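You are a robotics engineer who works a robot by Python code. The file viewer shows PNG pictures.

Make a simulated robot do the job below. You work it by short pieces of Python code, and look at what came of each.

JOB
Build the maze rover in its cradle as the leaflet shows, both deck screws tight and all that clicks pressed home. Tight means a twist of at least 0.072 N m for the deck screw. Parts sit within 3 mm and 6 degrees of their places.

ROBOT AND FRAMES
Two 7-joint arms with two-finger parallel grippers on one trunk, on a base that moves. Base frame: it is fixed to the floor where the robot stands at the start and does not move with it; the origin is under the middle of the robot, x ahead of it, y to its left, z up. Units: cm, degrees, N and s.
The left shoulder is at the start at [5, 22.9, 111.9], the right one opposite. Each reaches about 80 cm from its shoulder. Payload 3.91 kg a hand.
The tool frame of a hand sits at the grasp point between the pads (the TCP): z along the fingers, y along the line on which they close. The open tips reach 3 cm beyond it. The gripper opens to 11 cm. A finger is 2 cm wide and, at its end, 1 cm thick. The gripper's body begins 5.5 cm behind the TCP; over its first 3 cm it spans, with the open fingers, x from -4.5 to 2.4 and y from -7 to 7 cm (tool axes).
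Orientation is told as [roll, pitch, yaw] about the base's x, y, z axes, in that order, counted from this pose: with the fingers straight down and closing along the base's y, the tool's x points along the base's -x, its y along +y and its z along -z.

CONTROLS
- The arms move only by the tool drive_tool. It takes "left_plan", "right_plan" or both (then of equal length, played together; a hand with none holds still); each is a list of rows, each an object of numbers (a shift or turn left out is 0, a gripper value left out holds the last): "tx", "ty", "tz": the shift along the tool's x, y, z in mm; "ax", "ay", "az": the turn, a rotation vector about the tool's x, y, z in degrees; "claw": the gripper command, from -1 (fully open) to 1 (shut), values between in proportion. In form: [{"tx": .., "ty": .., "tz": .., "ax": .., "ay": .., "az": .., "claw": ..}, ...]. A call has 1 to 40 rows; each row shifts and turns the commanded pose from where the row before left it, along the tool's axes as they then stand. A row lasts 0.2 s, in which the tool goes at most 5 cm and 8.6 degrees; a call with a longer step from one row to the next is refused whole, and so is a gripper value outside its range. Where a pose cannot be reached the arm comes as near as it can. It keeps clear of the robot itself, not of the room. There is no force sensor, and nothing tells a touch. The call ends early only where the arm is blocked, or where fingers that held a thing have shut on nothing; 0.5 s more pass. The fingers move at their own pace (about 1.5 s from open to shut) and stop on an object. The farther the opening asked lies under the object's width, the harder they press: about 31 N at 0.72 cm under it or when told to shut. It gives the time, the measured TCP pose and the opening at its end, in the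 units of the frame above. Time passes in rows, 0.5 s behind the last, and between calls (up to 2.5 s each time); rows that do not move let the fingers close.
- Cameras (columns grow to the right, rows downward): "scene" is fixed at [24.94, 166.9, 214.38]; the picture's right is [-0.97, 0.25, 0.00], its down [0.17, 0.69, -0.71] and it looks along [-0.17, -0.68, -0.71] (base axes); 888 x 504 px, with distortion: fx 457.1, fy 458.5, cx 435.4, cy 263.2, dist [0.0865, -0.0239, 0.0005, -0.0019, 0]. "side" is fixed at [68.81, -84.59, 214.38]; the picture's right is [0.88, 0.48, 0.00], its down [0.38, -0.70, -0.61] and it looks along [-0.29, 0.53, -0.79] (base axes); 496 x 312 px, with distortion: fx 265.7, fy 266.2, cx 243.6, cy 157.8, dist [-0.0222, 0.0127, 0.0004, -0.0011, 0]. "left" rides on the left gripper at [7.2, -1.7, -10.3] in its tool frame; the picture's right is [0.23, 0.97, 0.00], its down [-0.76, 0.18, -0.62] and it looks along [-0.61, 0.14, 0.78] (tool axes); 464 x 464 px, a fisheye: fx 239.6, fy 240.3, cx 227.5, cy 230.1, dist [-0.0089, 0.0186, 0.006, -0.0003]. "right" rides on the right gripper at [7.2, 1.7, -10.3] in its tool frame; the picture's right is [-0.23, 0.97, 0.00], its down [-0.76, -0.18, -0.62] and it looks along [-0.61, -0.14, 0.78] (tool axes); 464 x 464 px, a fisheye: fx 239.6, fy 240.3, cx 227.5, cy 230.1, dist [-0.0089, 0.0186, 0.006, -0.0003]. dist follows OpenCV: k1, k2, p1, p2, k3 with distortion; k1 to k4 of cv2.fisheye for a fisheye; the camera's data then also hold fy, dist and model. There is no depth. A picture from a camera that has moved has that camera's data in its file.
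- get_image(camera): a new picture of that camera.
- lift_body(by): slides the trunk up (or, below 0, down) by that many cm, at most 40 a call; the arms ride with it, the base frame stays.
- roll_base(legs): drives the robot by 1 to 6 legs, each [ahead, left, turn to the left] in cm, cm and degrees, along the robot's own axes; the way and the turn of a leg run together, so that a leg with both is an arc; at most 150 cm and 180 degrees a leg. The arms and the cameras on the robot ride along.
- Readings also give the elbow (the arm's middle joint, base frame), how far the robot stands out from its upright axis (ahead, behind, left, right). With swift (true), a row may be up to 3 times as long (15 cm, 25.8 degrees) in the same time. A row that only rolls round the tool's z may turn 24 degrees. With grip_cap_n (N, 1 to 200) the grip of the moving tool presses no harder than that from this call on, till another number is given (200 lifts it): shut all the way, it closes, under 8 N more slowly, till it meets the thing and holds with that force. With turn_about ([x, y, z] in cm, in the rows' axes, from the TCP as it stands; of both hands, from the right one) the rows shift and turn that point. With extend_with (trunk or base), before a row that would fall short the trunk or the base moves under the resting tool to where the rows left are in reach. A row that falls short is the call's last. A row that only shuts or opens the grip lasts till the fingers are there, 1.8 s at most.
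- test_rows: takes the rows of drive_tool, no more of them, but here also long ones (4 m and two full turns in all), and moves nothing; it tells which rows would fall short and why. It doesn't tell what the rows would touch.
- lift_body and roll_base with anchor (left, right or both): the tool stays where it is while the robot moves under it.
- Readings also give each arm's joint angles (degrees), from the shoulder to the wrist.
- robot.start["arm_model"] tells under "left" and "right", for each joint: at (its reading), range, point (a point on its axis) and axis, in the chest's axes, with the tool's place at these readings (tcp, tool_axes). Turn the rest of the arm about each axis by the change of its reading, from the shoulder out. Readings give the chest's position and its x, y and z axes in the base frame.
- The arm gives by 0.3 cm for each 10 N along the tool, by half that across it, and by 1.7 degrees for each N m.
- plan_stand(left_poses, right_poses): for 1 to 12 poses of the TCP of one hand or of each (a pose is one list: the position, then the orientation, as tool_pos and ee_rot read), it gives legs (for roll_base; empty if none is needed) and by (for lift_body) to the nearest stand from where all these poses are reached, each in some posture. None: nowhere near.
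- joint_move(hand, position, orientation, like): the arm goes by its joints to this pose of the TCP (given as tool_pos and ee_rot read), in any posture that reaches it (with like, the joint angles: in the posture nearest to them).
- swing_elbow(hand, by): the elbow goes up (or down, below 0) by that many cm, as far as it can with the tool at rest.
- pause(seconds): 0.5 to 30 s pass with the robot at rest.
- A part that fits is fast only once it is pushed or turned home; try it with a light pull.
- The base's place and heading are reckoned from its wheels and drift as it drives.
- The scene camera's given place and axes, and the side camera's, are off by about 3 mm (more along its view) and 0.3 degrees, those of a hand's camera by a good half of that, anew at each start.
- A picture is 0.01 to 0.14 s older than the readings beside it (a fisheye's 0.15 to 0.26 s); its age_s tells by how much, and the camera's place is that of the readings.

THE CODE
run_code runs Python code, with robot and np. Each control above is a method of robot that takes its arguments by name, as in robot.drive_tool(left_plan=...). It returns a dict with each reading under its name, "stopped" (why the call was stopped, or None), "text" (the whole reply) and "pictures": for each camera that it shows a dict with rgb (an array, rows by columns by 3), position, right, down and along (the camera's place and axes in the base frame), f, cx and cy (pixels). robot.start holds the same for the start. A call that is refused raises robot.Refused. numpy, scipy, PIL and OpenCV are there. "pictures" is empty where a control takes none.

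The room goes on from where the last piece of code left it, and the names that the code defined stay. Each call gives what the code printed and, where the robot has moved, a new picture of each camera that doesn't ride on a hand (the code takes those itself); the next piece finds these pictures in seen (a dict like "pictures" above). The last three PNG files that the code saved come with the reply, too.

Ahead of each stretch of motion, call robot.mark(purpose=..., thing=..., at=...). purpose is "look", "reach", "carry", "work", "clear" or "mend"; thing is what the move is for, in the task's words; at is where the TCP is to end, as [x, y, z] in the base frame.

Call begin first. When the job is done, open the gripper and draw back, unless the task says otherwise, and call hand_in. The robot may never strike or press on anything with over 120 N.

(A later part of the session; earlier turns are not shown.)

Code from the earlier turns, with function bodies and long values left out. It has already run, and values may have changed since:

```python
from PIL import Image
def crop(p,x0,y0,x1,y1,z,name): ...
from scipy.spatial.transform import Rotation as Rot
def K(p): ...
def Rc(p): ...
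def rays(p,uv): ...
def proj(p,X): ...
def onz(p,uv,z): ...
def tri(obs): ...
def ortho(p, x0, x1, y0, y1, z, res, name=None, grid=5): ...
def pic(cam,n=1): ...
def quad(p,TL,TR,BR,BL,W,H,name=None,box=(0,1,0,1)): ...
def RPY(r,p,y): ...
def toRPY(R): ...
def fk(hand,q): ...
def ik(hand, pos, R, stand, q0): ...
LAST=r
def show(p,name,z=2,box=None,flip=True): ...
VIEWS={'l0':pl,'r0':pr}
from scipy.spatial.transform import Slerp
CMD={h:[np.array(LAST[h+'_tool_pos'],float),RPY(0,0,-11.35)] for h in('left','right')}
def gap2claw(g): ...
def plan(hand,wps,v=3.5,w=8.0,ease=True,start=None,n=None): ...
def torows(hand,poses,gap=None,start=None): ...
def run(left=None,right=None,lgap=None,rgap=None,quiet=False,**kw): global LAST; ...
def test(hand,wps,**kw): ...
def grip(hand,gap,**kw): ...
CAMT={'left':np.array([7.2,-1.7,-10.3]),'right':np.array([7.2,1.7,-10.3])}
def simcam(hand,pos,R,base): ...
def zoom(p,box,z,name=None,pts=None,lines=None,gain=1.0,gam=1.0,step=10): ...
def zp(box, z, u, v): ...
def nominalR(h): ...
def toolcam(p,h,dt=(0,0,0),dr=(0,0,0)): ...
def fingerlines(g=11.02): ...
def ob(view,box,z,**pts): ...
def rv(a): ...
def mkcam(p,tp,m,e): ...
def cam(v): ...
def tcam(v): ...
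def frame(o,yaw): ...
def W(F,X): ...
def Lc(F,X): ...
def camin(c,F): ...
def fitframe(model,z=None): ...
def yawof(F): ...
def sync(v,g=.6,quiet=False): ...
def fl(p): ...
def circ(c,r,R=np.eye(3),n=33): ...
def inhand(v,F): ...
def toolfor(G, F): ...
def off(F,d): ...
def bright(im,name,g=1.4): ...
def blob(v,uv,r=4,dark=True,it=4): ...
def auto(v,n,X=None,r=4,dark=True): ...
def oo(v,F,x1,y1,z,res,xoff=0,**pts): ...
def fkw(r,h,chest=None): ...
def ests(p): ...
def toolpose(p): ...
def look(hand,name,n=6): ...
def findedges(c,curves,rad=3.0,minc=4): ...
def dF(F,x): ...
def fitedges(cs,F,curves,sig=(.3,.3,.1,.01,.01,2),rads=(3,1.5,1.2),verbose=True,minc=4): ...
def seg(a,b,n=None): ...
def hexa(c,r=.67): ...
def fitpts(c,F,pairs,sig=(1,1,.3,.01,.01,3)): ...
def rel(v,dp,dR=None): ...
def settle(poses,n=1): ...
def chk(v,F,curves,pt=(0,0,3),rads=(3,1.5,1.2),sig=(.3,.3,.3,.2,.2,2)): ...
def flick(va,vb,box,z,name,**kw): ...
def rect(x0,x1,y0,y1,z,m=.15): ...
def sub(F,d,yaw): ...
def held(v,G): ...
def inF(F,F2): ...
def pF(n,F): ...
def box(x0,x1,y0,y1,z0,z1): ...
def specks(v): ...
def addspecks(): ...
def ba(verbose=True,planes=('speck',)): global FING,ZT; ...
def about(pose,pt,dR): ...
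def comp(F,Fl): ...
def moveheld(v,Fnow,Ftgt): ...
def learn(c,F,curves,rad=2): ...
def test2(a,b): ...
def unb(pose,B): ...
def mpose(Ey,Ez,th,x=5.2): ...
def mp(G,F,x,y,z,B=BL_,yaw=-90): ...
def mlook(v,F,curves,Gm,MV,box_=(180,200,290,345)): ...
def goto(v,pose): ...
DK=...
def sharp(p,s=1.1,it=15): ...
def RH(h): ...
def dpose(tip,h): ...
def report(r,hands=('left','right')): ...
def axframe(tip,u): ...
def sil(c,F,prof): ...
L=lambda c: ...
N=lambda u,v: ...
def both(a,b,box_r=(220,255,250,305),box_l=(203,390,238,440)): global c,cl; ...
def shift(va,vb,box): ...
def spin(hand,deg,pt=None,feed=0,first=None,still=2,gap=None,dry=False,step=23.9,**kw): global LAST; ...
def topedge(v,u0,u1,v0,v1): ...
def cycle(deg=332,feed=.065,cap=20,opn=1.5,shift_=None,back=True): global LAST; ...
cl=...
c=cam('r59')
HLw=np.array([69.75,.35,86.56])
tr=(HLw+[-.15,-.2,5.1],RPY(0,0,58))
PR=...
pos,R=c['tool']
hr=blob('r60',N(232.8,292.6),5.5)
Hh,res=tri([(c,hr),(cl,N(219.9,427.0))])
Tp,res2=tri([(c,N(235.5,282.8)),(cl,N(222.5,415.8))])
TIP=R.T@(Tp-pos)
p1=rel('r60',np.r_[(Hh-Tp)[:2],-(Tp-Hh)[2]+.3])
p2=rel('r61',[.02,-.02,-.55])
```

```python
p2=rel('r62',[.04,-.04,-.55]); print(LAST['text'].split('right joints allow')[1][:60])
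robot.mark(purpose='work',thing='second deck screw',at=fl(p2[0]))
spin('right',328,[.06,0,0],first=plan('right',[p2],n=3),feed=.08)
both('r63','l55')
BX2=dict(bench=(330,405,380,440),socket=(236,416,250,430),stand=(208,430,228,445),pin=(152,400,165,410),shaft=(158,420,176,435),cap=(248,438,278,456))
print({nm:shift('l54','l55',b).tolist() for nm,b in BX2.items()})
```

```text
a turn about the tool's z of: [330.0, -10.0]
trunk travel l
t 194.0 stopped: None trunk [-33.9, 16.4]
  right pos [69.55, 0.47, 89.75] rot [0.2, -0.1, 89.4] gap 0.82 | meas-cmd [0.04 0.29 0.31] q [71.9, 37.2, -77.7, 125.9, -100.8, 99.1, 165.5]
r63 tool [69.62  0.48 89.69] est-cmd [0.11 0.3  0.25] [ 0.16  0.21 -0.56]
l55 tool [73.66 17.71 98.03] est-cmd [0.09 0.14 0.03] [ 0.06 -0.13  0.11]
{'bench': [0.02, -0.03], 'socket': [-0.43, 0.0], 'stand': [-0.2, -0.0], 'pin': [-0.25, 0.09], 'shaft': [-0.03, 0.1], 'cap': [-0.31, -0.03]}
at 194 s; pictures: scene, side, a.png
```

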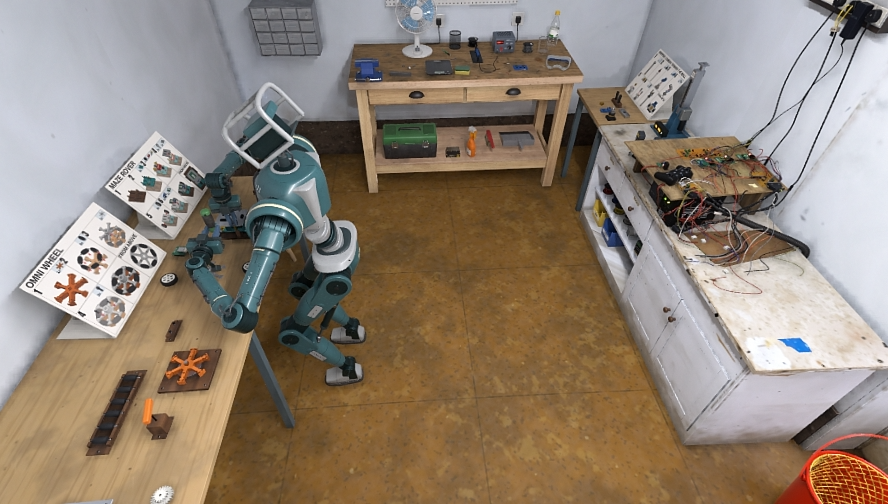

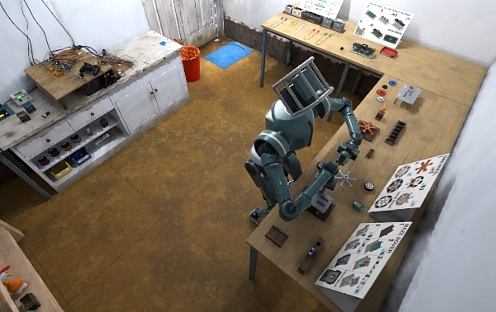

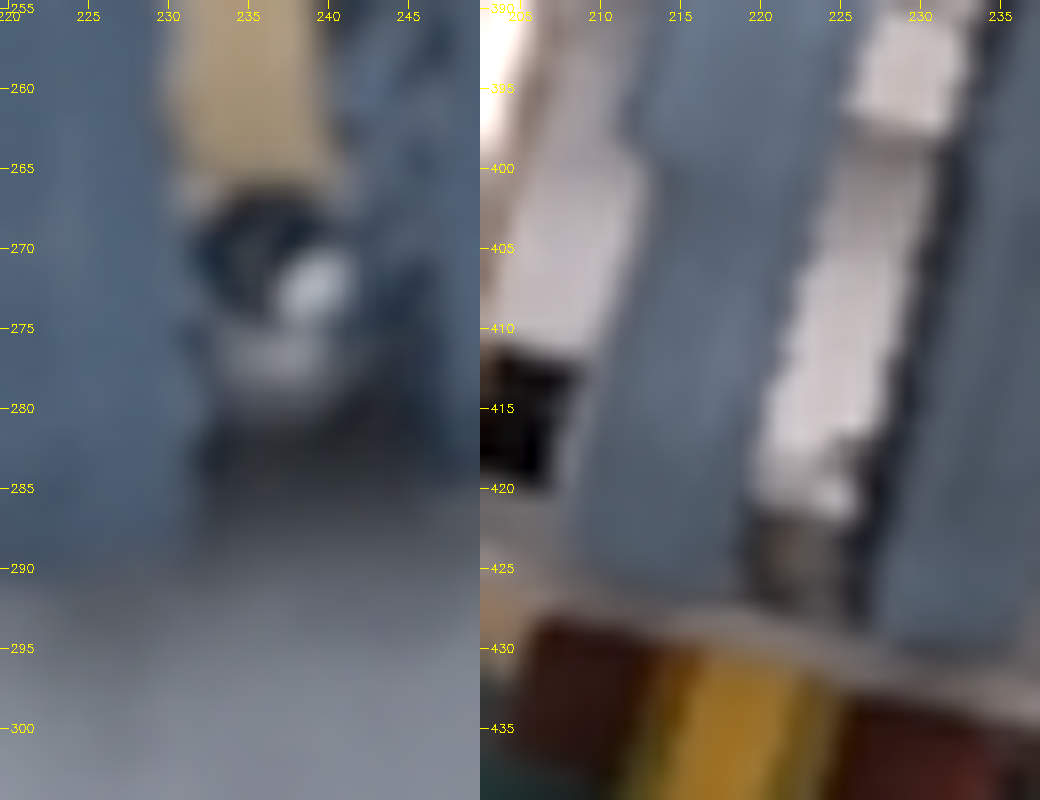

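```python
print(topedge('l55',221,224,418,427))
p,R=CMD['right']; p1=(p+[-.02,-.02,.2],R)
robot.mark(purpose='work',thing='second deck screw',at=fl(p1[0]))
spin('right',-330,first=[(p,R),p1],gap={0:1.55})
both('r64','l56'); print(topedge('l56',221,224,418,427))
```

```text
[420.94 420.9  421.19 421.77]
t 198.0 stopped: None trunk [-33.9, 16.4]
  right pos [69.79, 0.38, 89.71] rot [-0.2, 0.2, 59.9] gap 1.52 | meas-cmd [0.3  0.22 0.07] q [83.9, 38.1, -90.6, 125.8, -96.5, 89.5, -163.4]
r64 tool [69.77  0.36 89.64] est-cmd [0.28 0.2  0.  ] [-0.24 -0.   -0.11]
l56 tool [73.69 17.69 97.95] est-cmd [ 0.12  0.13 -0.05] [ 0.05 -0.07  0.22]
[419.73 419.86 419.48 421.52]
at 198 s; pictures: scene, side, a.png
```

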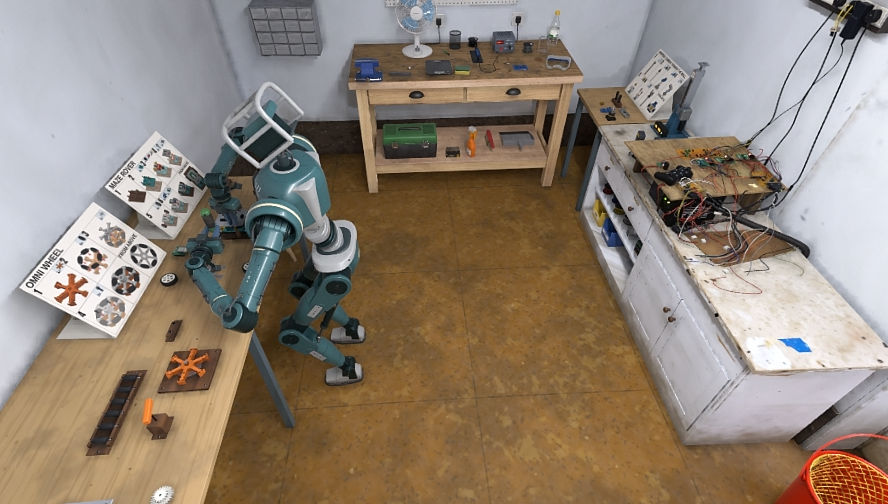

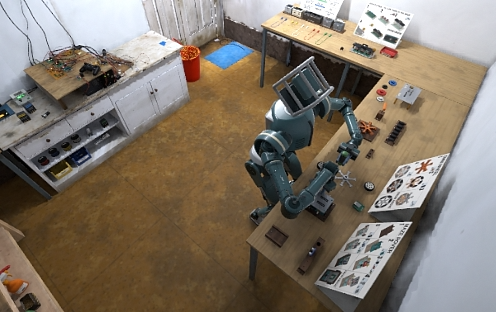

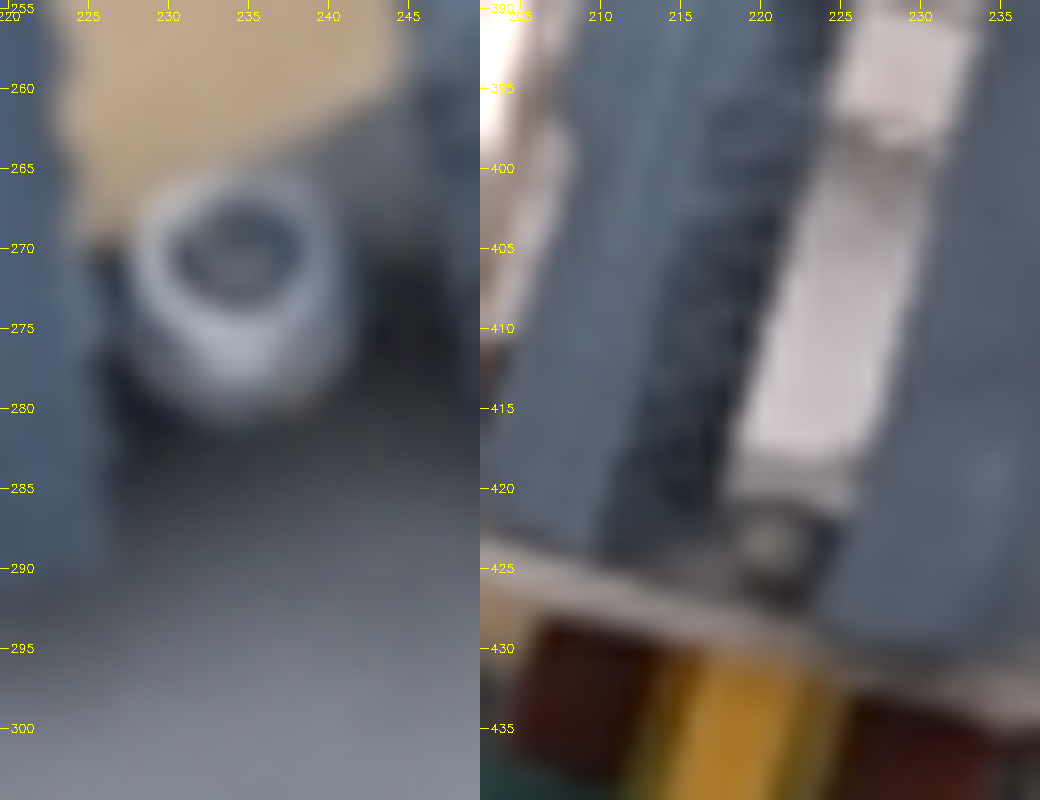

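```python
def cycle(deg=332,feed=.065,rise=0.,cap=20,opn=1.5,shift_=None,back=True):
    global LAST
    p,R=CMD['right']; n=int(np.ceil(deg/23.9)); rows=[]
    if shift_ is not None:
        rows+=torows('right',[(p+shift_,R)]); p=p+shift_
    rows+=[{'claw':1.}]+[dict(az=deg/n,tz=10*feed/n) for _ in range(n)]+[{'claw':gap2claw(opn)}]
    if back: rows+=[dict(az=-deg/n,tz=-10*rise/n) for _ in range(n)]+[{'tx':0.}]
    r=robot.drive_tool(right_plan=rows,grip_cap_n=cap); LAST=r
    CMD['right']=[p+R[:,2]*(feed-(rise if back else 0)),R if back else R@rv([0,0,deg])]; report(r,['right']); return r
k=65; kl=57; ims=[]
for i in range(4):
    robot.mark(purpose='work',thing='second deck screw',at=fl(CMD['right'][0]-[0,0,.065]))
    r=cycle(deg=330,rise=.055)
    a,b='r%d'%k,'l%d'%kl; k+=1; kl+=1; both(a,b)
    d=shift('r64',a,(227,263,243,280)); print(' head shift',d,'top',topedge(b,220,223,419,427))
    ims.append(np.vstack([zoom(VIEWS[a],(222,258,250,286),10,gam=.8,gain=1.3,step=5),zoom(VIEWS[b],(207,410,235,435),10,gam=.8,gain=1.1,step=5)]))
    if r['stopped'] or 'out of reach' in r['text'] or np.abs(d).max()>3.5: break
Image.fromarray(np.hstack(ims)).save('b.png')
```

```text
t 205.1 stopped: None trunk [-33.9, 16.4]
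  right pos [69.7, 0.31, 89.75] rot [0.1, 0.0, 59.9] gap 1.51 | meas-cmd [0.21 0.15 0.12] q [84.6, 38.2, -90.5, 125.8, -95.7, 89.4, -163.6]
r65 tool [69.78  0.35 89.82] est-cmd [0.29 0.18 0.19] [-0.02  0.   -0.08]
l57 tool [73.67 17.69 98.05] est-cmd [0.1  0.12 0.05] [ 0.06 -0.1   0.09]
 head shift [-0.37  1.41] top [425.25 425.05 421.3  421.53]
t 212.5 stopped: None trunk [-33.9, 16.4]
  right pos [69.65, 0.38, 89.74] rot [0.1, 0.1, 59.8] gap 1.47 | meas-cmd [0.16 0.22 0.12] q [85.5, 38.2, -91.7, 125.8, -95.4, 88.5, -163.4]
r66 tool [69.74  0.32 89.73] est-cmd [0.25 0.16 0.11] [-0.06  0.12 -0.17]
l58 tool [73.68 17.7  98.02] est-cmd [0.12 0.13 0.02] [ 0.08 -0.08  0.15]
 head shift [0.38 1.33] top [421.12 421.35 421.77 422.08]
t 219.6 stopped: None trunk [-33.9, 16.4]
  right pos [69.69, 0.36, 89.74] rot [0.0, 0.2, 59.8] gap 1.48 | meas-cmd [0.2  0.2  0.13] q [85.3, 38.1, -91.6, 125.7, -95.6, 88.7, -163.5]
r67 tool [69.78  0.31 89.71] est-cmd [0.29 0.14 0.1 ] [-0.19  0.08 -0.11]
l59 tool [73.68 17.69 98.  ] est-cmd [ 0.11  0.12 -0.  ] [ 0.08 -0.08  0.11]
 head shift [-0.88  1.79] top [422.21 422.35 422.63 422.8 ]
t 226.7 stopped: None trunk [-33.9, 16.4]
  right pos [69.64, 0.38, 89.74] rot [0.1, 0.0, 59.9] gap 1.48 | meas-cmd [0.15 0.22 0.14] q [85.2, 38.3, -91.4, 125.9, -95.6, 88.7, -163.6]
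r68 tool [69.71  0.32 89.77] est-cmd [0.22 0.15 0.18] [ 0.05  0.06 -0.06]
l60 tool [73.68 17.69 98.02] est-cmd [0.12 0.12 0.02] [ 0.05 -0.06  0.15]
 head shift [0.12 1.12] top [423.   423.13 423.55 423.67]
at 227 s; pictures: scene, side, a.png, b.png
```

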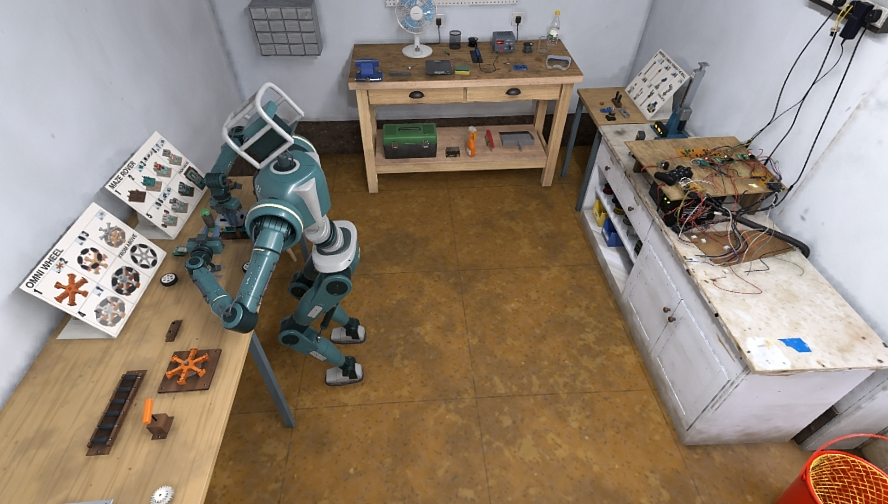

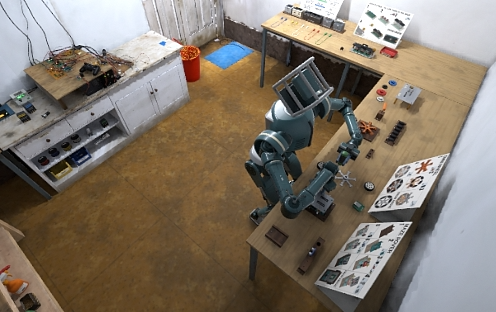

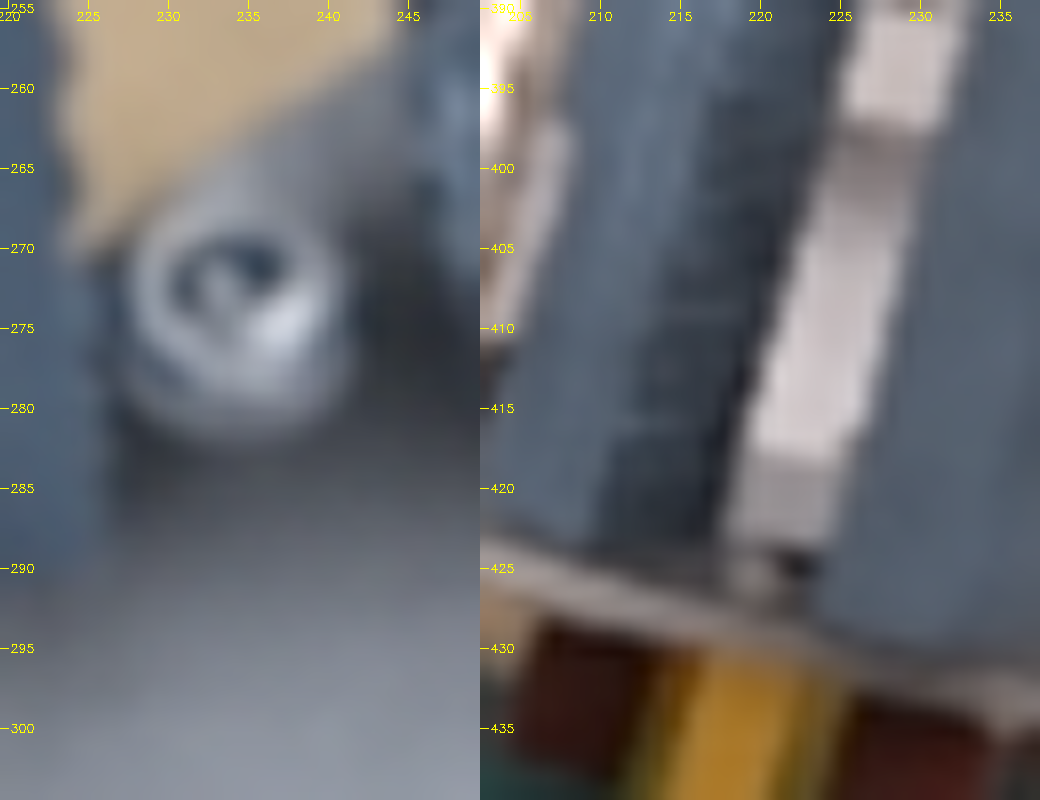

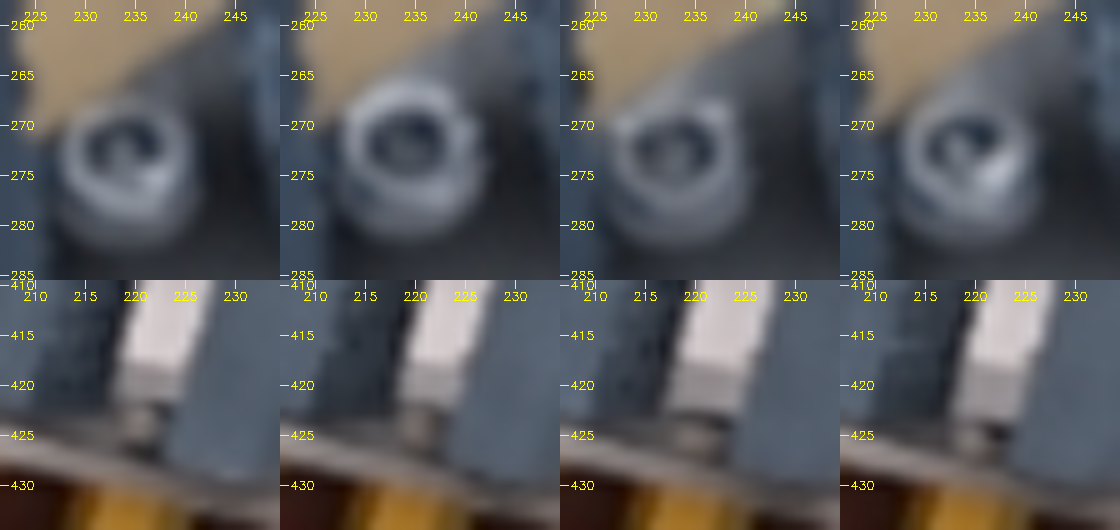

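```python
robot.mark(purpose='work',thing='second deck screw',at=fl(CMD['right'][0]-[0,0,.065]))
r=cycle(deg=333,feed=.06,back=False,opn=1.6)
both('r69','l61'); print('top',topedge('l61',220,223,419,427))
print({nm:shift('l60','l61',b).tolist() for nm,b in BX2.items()})
print({nm:shift('l52','l61',b).tolist() for nm,b in BX2.items()})
Image.fromarray(np.vstack([np.hstack([zoom(VIEWS[v],(207,410,235,435),14,gam=.8,gain=1.1,step=5) for v in('l52','l60','l61')]),np.hstack([zoom(VIEWS[v],(220,258,248,286),14,gam=.9,gain=1.3,step=5) for v in('r63','r68','r69')])])).save('b.png')
```

```text
t 230.6 stopped: None trunk [-33.9, 16.4]
  right pos [69.96, 0.37, 89.75] rot [0.2, 0.2, 86.5] gap 1.56 | meas-cmd [0.47 0.21 0.21] q [73.2, 37.3, -78.8, 125.5, -100.1, 98.5, 168.4]
r69 tool [69.87  0.35 89.74] est-cmd [0.39 0.18 0.2 ] [-0.08  0.27 -0.54]
l61 tool [73.71 17.7  97.98] est-cmd [ 0.14  0.13 -0.02] [ 0.07 -0.06  0.11]
top [423.36 423.48 423.36 423.35]
{'bench': [0.08, -0.06], 'socket': [-0.18, -0.06], 'stand': [-0.11, 1.32], 'pin': [0.35, -0.02], 'shaft': [0.17, 0.21], 'cap': [0.17, -0.03]}
{'bench': [0.1, -0.06], 'socket': [0.13, 0.24], 'stand': [0.2, 0.06], 'pin': [0.16, -0.0], 'shaft': [0.12, 0.11], 'cap': [0.17, -0.03]}
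at 231 s; pictures: scene, side, a.png, b.png
```

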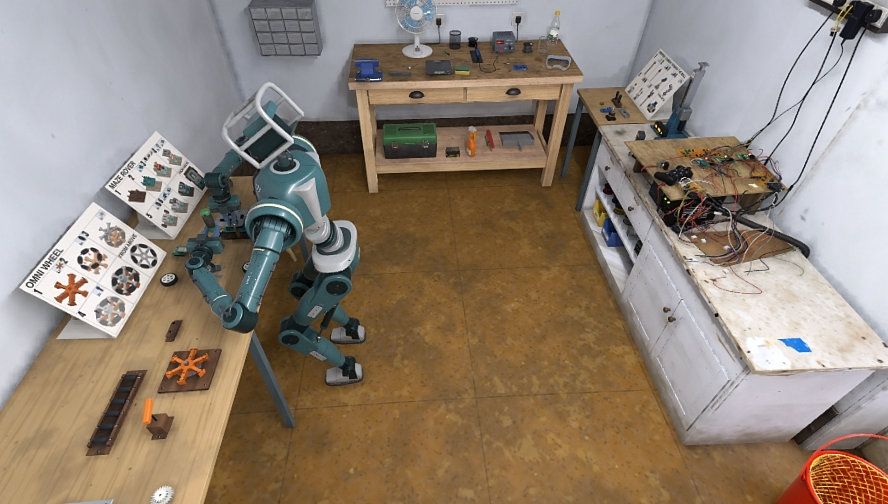

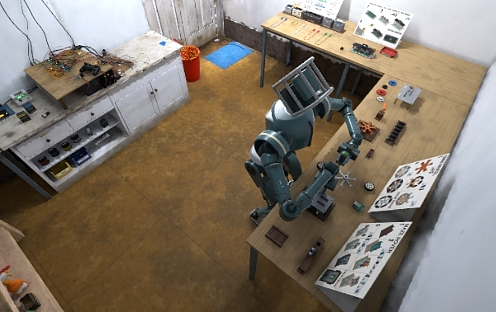

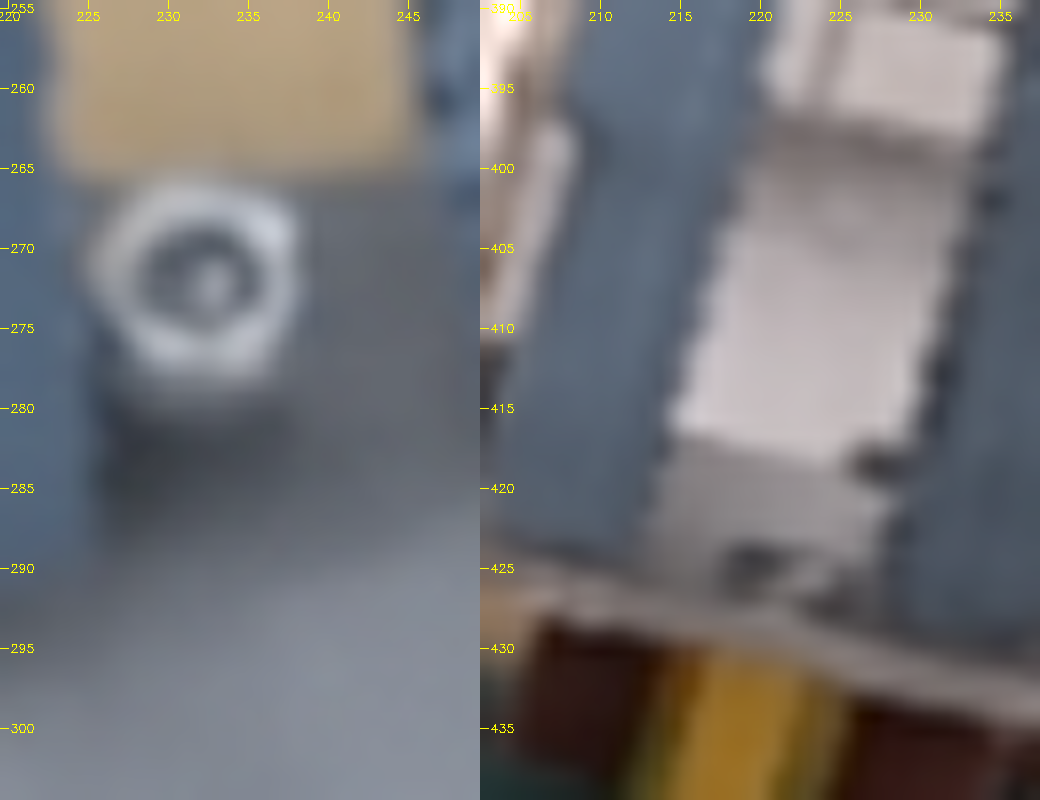

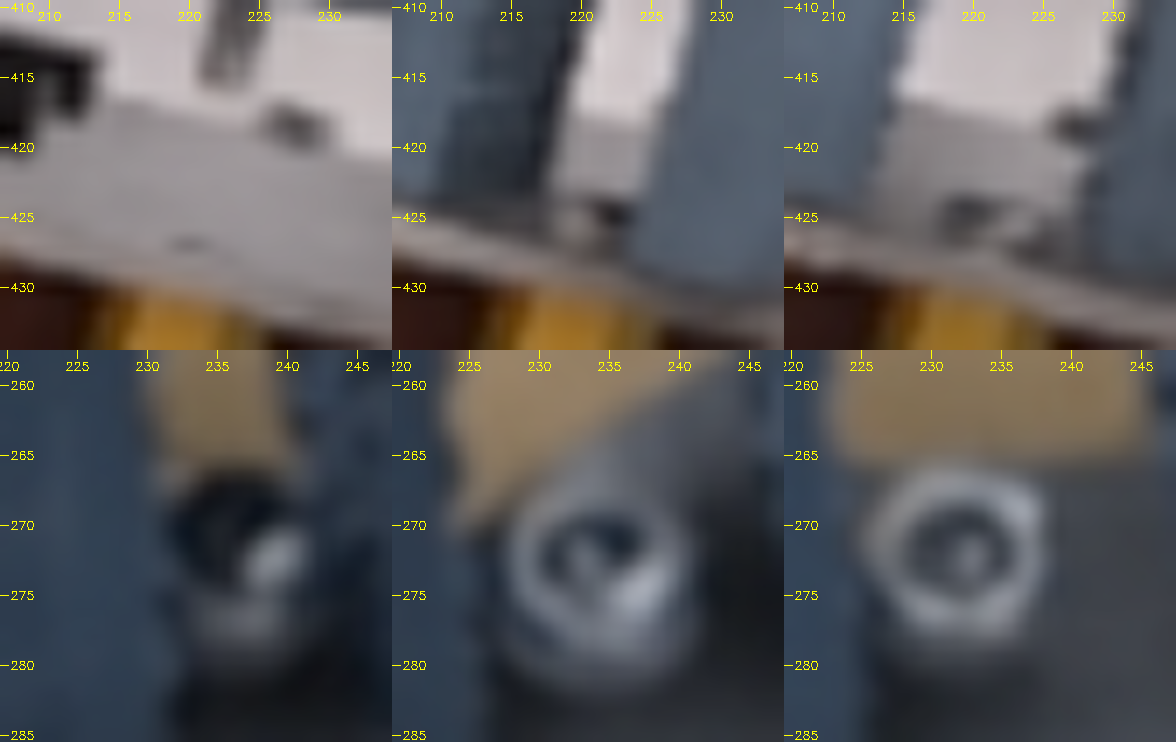

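```python
SL,res=tri([(cam('r69'),N(232,272)),(cam('l61'),N(221.3,423.9))]); print(SL,res)
SR,res=tri([(cam('r57'),N(235.3,271.8)),(cam('l50'),N(220,423.2))]); print(SR,res)
print(tri([(cam('r60'),N(314.3,397.3)),(cam('l52'),N(228,417.7))]))
def RP(h,down):  # hand pointing along heading h, 'down' degrees below horizontal, camera underneath
    return RH(h)@rv([0,down,0])
print(RP(60,12)[:,2])
def campose(cpos,R,hand='right'): return (np.array(cpos)-R@CAMT[hand],R)
def viewpose(S,az,hd,dist=21,z=95.5,down=14): return campose(np.r_[S[:2]-dist*np.array([np.cos(np.radians(az)),np.sin(np.radians(az))]),z],RP(hd,down))
p,R=CMD['right']
for az,hd in((50,62),(60,72),(70,82),(80,68)):
    a,b=viewpose(SL,az,hd),viewpose(SR,az,hd); print(az,hd,a[0].round(1),b[0].round(1))
    test('right',[(p+[0,0,4],R),a,b])
# driver in the left hand from the left picture
tc=tcam('l61'); zoom(tc,(150,230,290,464),4.5,'a.png',lines=sil(tc,axframe([11.9,0,2.1],[-1,0,0]),[(0,0),(.6,.3),(1.65,.3),(10.45,.3)]),gam=.7,gain=1.2)
```

```text
[69.68435482  0.47296656 86.99192388] [array([ 0.1, -0. ]), array([0., 0.])]
[67.71933113 -8.62350766 86.9824208 ] [array([-0.2,  0.1]), array([-0.1, -0. ])]
(array([67.64044024, -8.52782449, 86.94474775]), [array([-0.4,  0.3]), array([-0.2, -0.1])])
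[ 0.4890738   0.84710067 -0.20791169]
50 62 [ 63.2  -6.  100. ] [ 61.2 -15.1 100. ]
every row is in reach
60 72 [ 64.4  -7.1 100. ] [ 62.5 -16.2 100. ]
every row is in reach
70 82 [ 65.8  -7.9 100. ] [ 63.9 -17.  100. ]
every row is in reach
80 68 [ 72. -10. 100.] [ 70.  -19.1 100. ]
every row is in reach
at 231 s; pictures: scene, side, a.png
```

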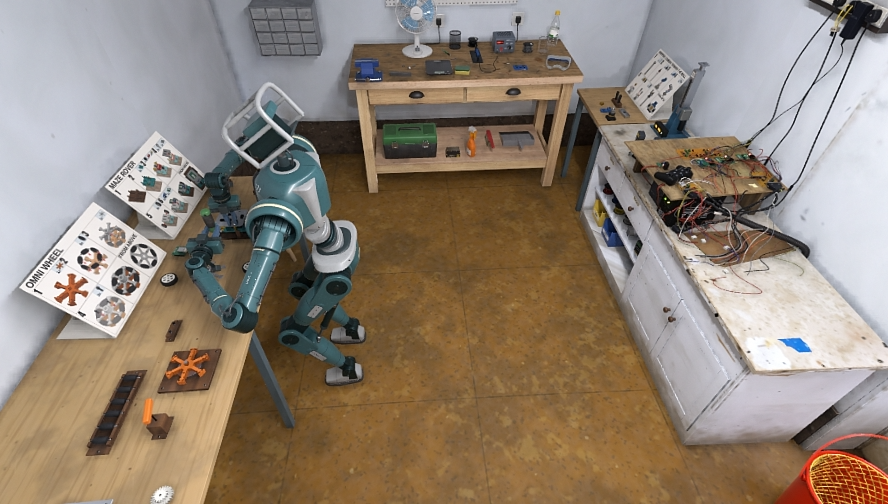

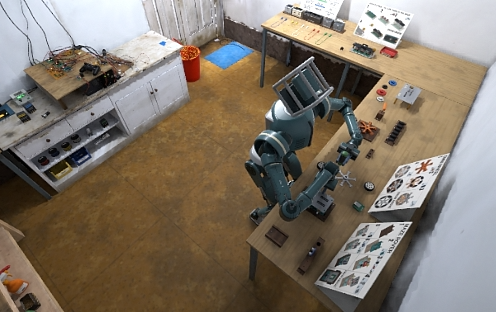

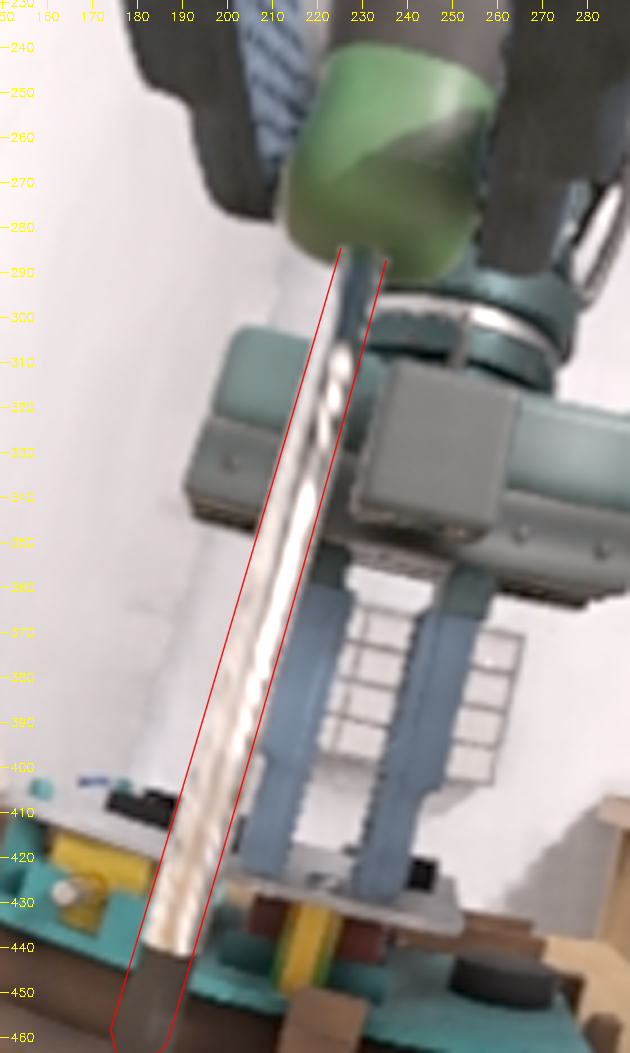

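```python
DT=np.array([11.9,-.05,2.1])
def dpose(tip,h,dR=np.eye(3)): R=RH(h)@dR; return (np.array(tip)-R@DT,R)
p,R=CMD['right']; vp=viewpose(SL,55,72)
sl=Slerp([0,1],Rot.from_matrix([R,vp[1]]))
PR=plan('right',[(p+[-.3,-.5,3],sl(.06).as_matrix()),vp],v=3,w=8.4)
tl=dpose(SL+[-.05,-.1,1.1],-58); pl,Rl=CMD['left']
PL=[(pl,Rl)]*5+plan('left',[dpose(SL+[1,4,1.3],-68),tl],v=2.5)
PL=settle(PL,max(0,len(PR)-len(PL))+2); print(len(PR),len(PL))
if test2(PL,PR):
    robot.mark(purpose='carry',thing='screwdriver',at=fl(tl[0]-[0,0,1.2]))
    run(left=PL,right=PR)
    look('right','r70',10); look('left','l62',10); c=cam('r70'); cl=cam('l62')
    zoom(c,(0,0,464,464),2.2,'a.png',gam=.8,gain=1.1)
    pos,R=cl['tool']; u=463-proj(c,SL)
    zoom(c,(u[0]-30,u[1]-45,u[0]+30,u[1]+15),14,'b.png',gam=.8,gain=1.1,pts=[SL,pos+R@DT],step=5)
```

```text
12 16
every row is in reach
t 234.1 stopped: None trunk [-33.9, 16.4]
  left pos [68.68, 2.13, 99.78] rot [32.0, -89.6, -90.3] gap 2.66 | meas-cmd [ 0.12 -0.05 -0.21] q [65.2, 20.8, -101.7, 137.2, 151.0, 71.1, -94.2]
  right pos [63.12, -5.81, 100.36] rot [-0.7, -76.1, 72.4] gap 1.56 | meas-cmd [0.24 0.28 0.37] q [42.9, 98.5, -63.4, 137.1, -10.8, 39.7, 78.0]
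r70 tool [ 63.15  -5.89 100.24] est-cmd [0.26 0.2  0.25] [ 0.02 -0.22 -0.32]
l62 tool [68.71  2.16 99.78] est-cmd [ 0.15 -0.02 -0.21] [ 0.45 -0.   -0.24]
at 234 s; pictures: scene, side, a.png, b.png
```

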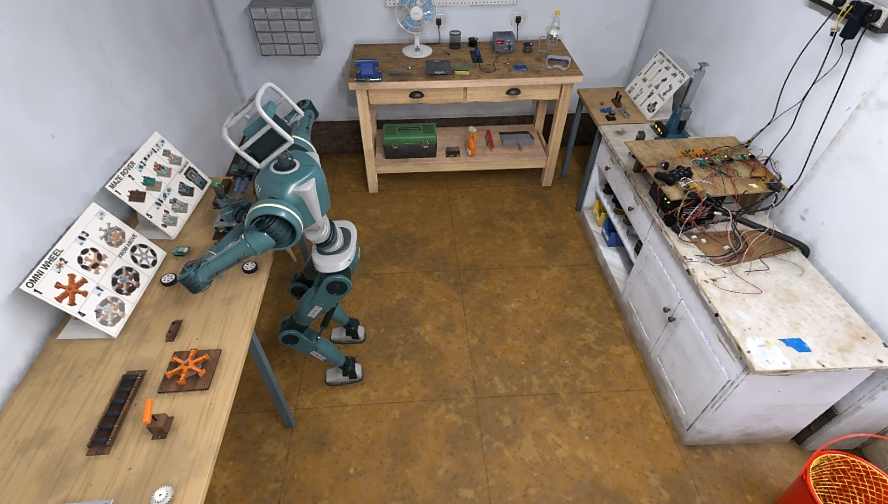

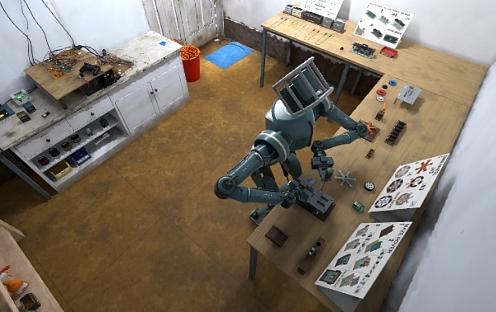

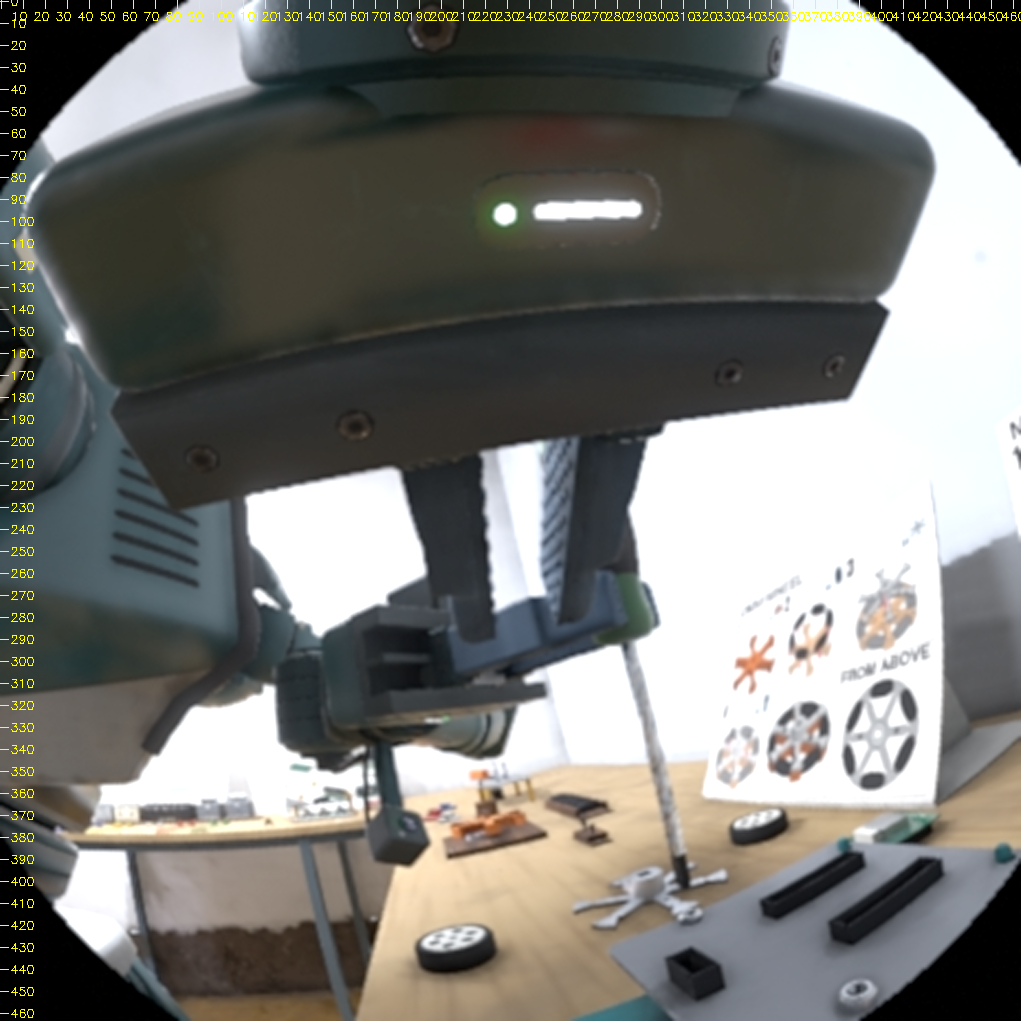

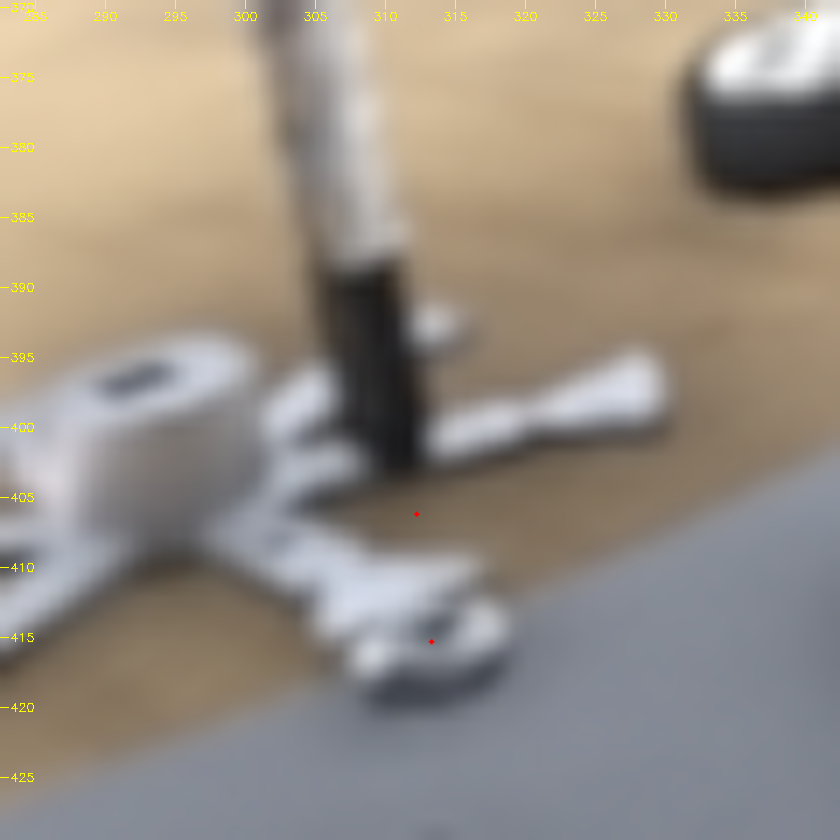

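```python
print(LAST['left_elbow'],LAST['right_elbow'])
def centreline(c,F,ss,r=.3,rad=2.5):
    """measured shaft centre pixels at stations ss"""
    out=[]
    for s_ in ss:
        cv=sil(c,F,[(s_+d,r) for d in np.linspace(-.25,.25,5)]); E=findedges(c,cv,rad)
        sides=[np.mean([e[2] for e in E if e[0]==k],0) for k in(0,1) if sum(e[0]==k for e in E)==5]
        if len(sides)==2: out.append((s_,(sides[0]+sides[1])/2,np.linalg.norm(sides[0]-sides[1])))
    return out
pos,R=cl['tool']; Fs=axframe(pos+R@DT,-R[:,0])
for cc in(c,cl):
    for s_,uv,w in centreline(cc,Fs,[1,1.3,2.2,3,4,5,6,7,8,9,10]): print(s_,(463-uv).round(1),(proj(cc,W(Fs,[0,0,s_]))-uv).round(2),round(w,1))
    print()
Fdk=frame((SL+SR)/2-[0,0,.37],np.degrees(np.arctan2(-(SL-SR)[0],(SL-SR)[1]))); pF('deck',Fdk)
zoom(cl,(0,230,464,464),2.5,'a.png',gam=.8,gain=1.1,lines=[W(Fdk,x) for x in DK])
Image.fromarray(np.hstack([zoom(c,(260,240,380,464),4.5,gam=.8,gain=1.1,lines=L_) for L_ in (None,sil(c,Fs,[(0,0),(.6,.3),(1.65,.3),(10.45,.3)])+[W(Fdk,x) for x in DK])])).save('b.png')
```

```text
[76.29, 42.43, 99.19] [31.66, -35.96, 114.43]
1 [309.3 396.2] [-0.6   0.13] 6.7
1.3 [308.7 393. ] [-0.5  0.1] 6.5
4 [302.5 364.2] [ 0.18 -0.06] 7.1
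5 [299.4 353.4] [-0.19  0.03] 6.1
6 [297.3 342.1] [ 0.55 -0.15] 7.2
7 [294.8 331. ] [ 0.84 -0.22] 6.3
8 [291.9 319.8] [ 0.81 -0.22] 6.4
9 [289.1 308.7] [ 0.94 -0.26] 7.0
10 [286.  297.7] [ 0.91 -0.25] 6.3

1.3 [185.2 447.7] [ 0.15 -0.  ] 13.1
2.2 [190.1 431.3] [0.26 0.03] 12.8
3 [194.5 416.6] [0.29 0.04] 12.8
6 [210.  361.2] [-0.17 -0.07] 12.4

deck [68.7  -4.08 86.62] [  0.     0.   -12.19]
at 234 s; pictures: a.png, b.png
```

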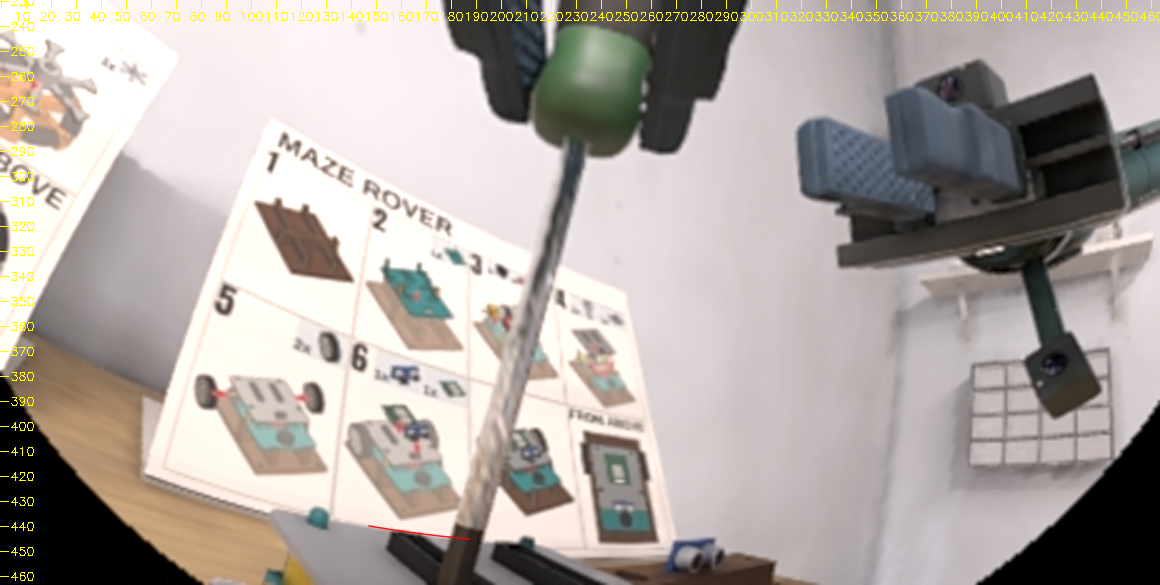

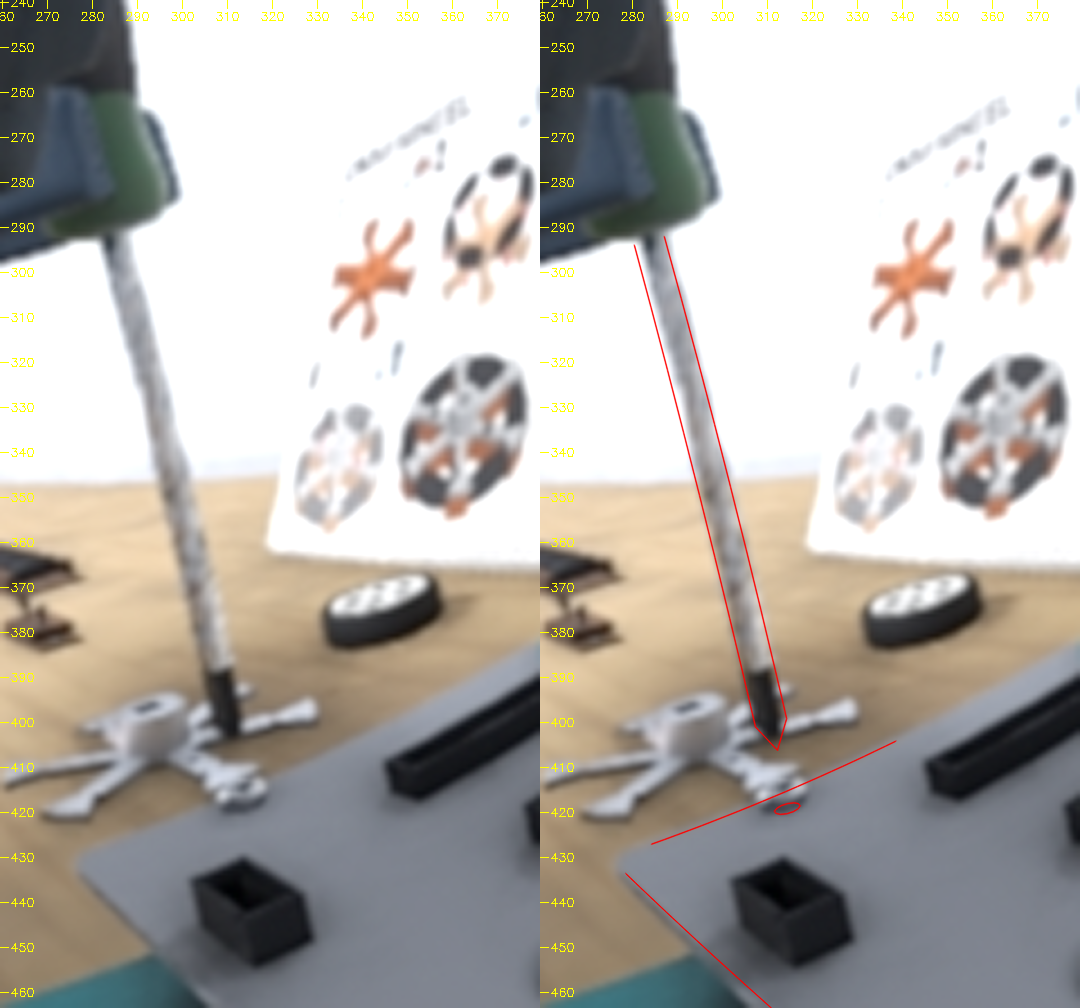

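```python
DT=np.array([11.78,-.05,1.97]); pos,R=cl['tool']; tp=pos+R@DT; print(tp-SL)
p1=rel('l62',np.r_[(SL-tp)[:2],-.95])
robot.mark(purpose='carry',thing='screwdriver',at=fl(p1[0]))
run(left=settle(plan('left',[p1],n=3),2))
def drv(a,b,S,prev=None):
    global c,cl
    look('right',a,10); look('left',b,10); c=cam(a); cl=cam(b); pos,R=cl['tool']; u=463-proj(c,S); print(' tip-S',(pos+R@DT-S).round(2))
    Image.fromarray(np.hstack([zoom(VIEWS[v],(u[0]-18,u[1]-36,u[0]+18,u[1]+10),14,gam=.7,gain=1.2,step=5) for v in ([prev] if prev else [])+[a]])).save('a.png')
drv('r71','l63',SL,'r70')
```

```text
[0.01957022 0.08185023 0.99564318]
t 235.2 stopped: None trunk [-33.9, 16.4]
  left pos [68.66, 2.18, 98.96] rot [29.0, -89.6, -87.2] gap 2.66 | meas-cmd [ 0.12  0.08 -0.08] q [64.2, 21.1, -102.8, 136.4, 149.1, 70.3, -93.5]
r71 tool [ 63.14  -5.89 100.24] est-cmd [0.26 0.21 0.25] [-0.01 -0.21 -0.35]
l63 tool [68.63  2.11 98.93] est-cmd [ 0.09  0.01 -0.11] [ 0.44  0.03 -0.29]
 tip-S [-0.07  0.02  0.14]
at 235 s; pictures: scene, side, a.png
```

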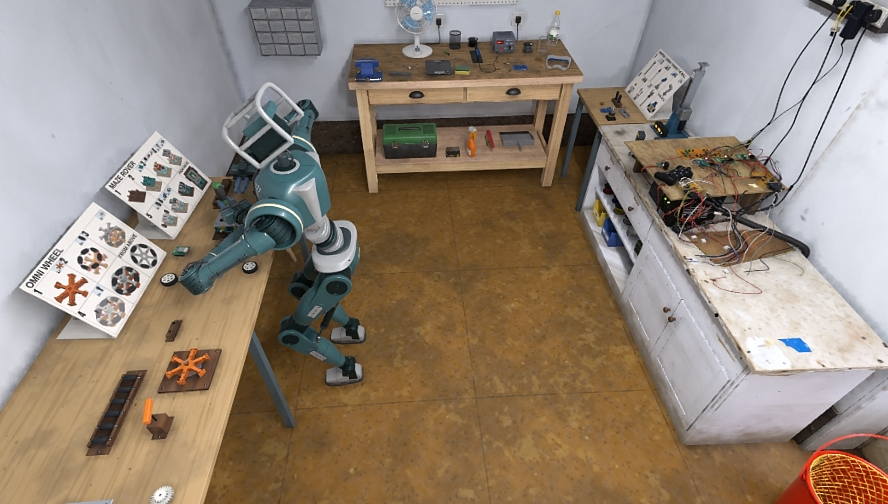

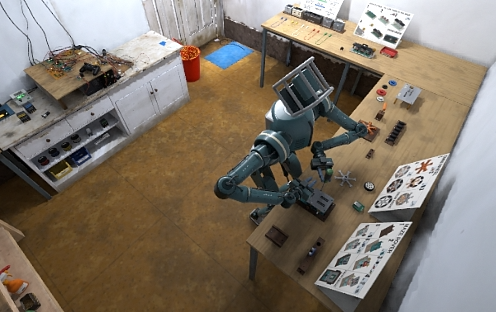

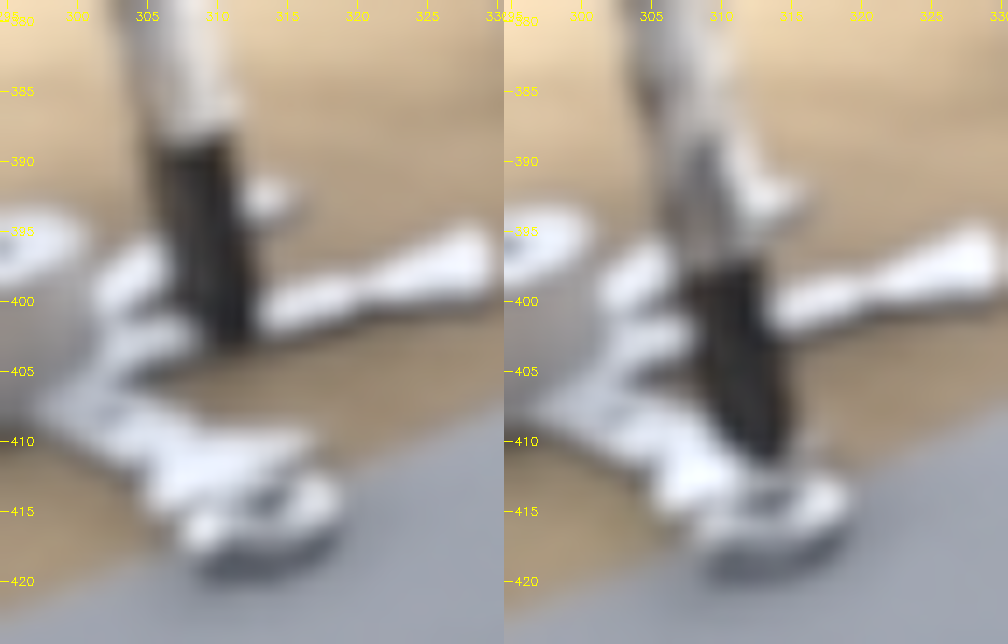

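```python
p1=rel('l63',[.03,0,-.65])
robot.mark(purpose='work',thing='second deck screw',at=fl(p1[0]))
run(left=settle(plan('left',[p1],n=2),2))
drv('r72','l64',SL,'r71')
```

```text
t 236.1 stopped: None trunk [-33.9, 16.4]
  left pos [68.6, 2.19, 98.57] rot [26.1, -89.8, -84.6] gap 2.66 | meas-cmd [0.03 0.09 0.18] q [63.5, 21.4, -103.3, 135.9, 147.6, 69.7, -92.8]
r72 tool [ 63.13  -5.89 100.24] est-cmd [0.25 0.21 0.25] [ 0.01 -0.24 -0.38]
l64 tool [68.64  2.22 98.51] est-cmd [0.06 0.12 0.12] [ 0.14  0.01 -0.38]
 tip-S [-0.06  0.07 -0.27]
at 236 s; pictures: scene, side, a.png
```

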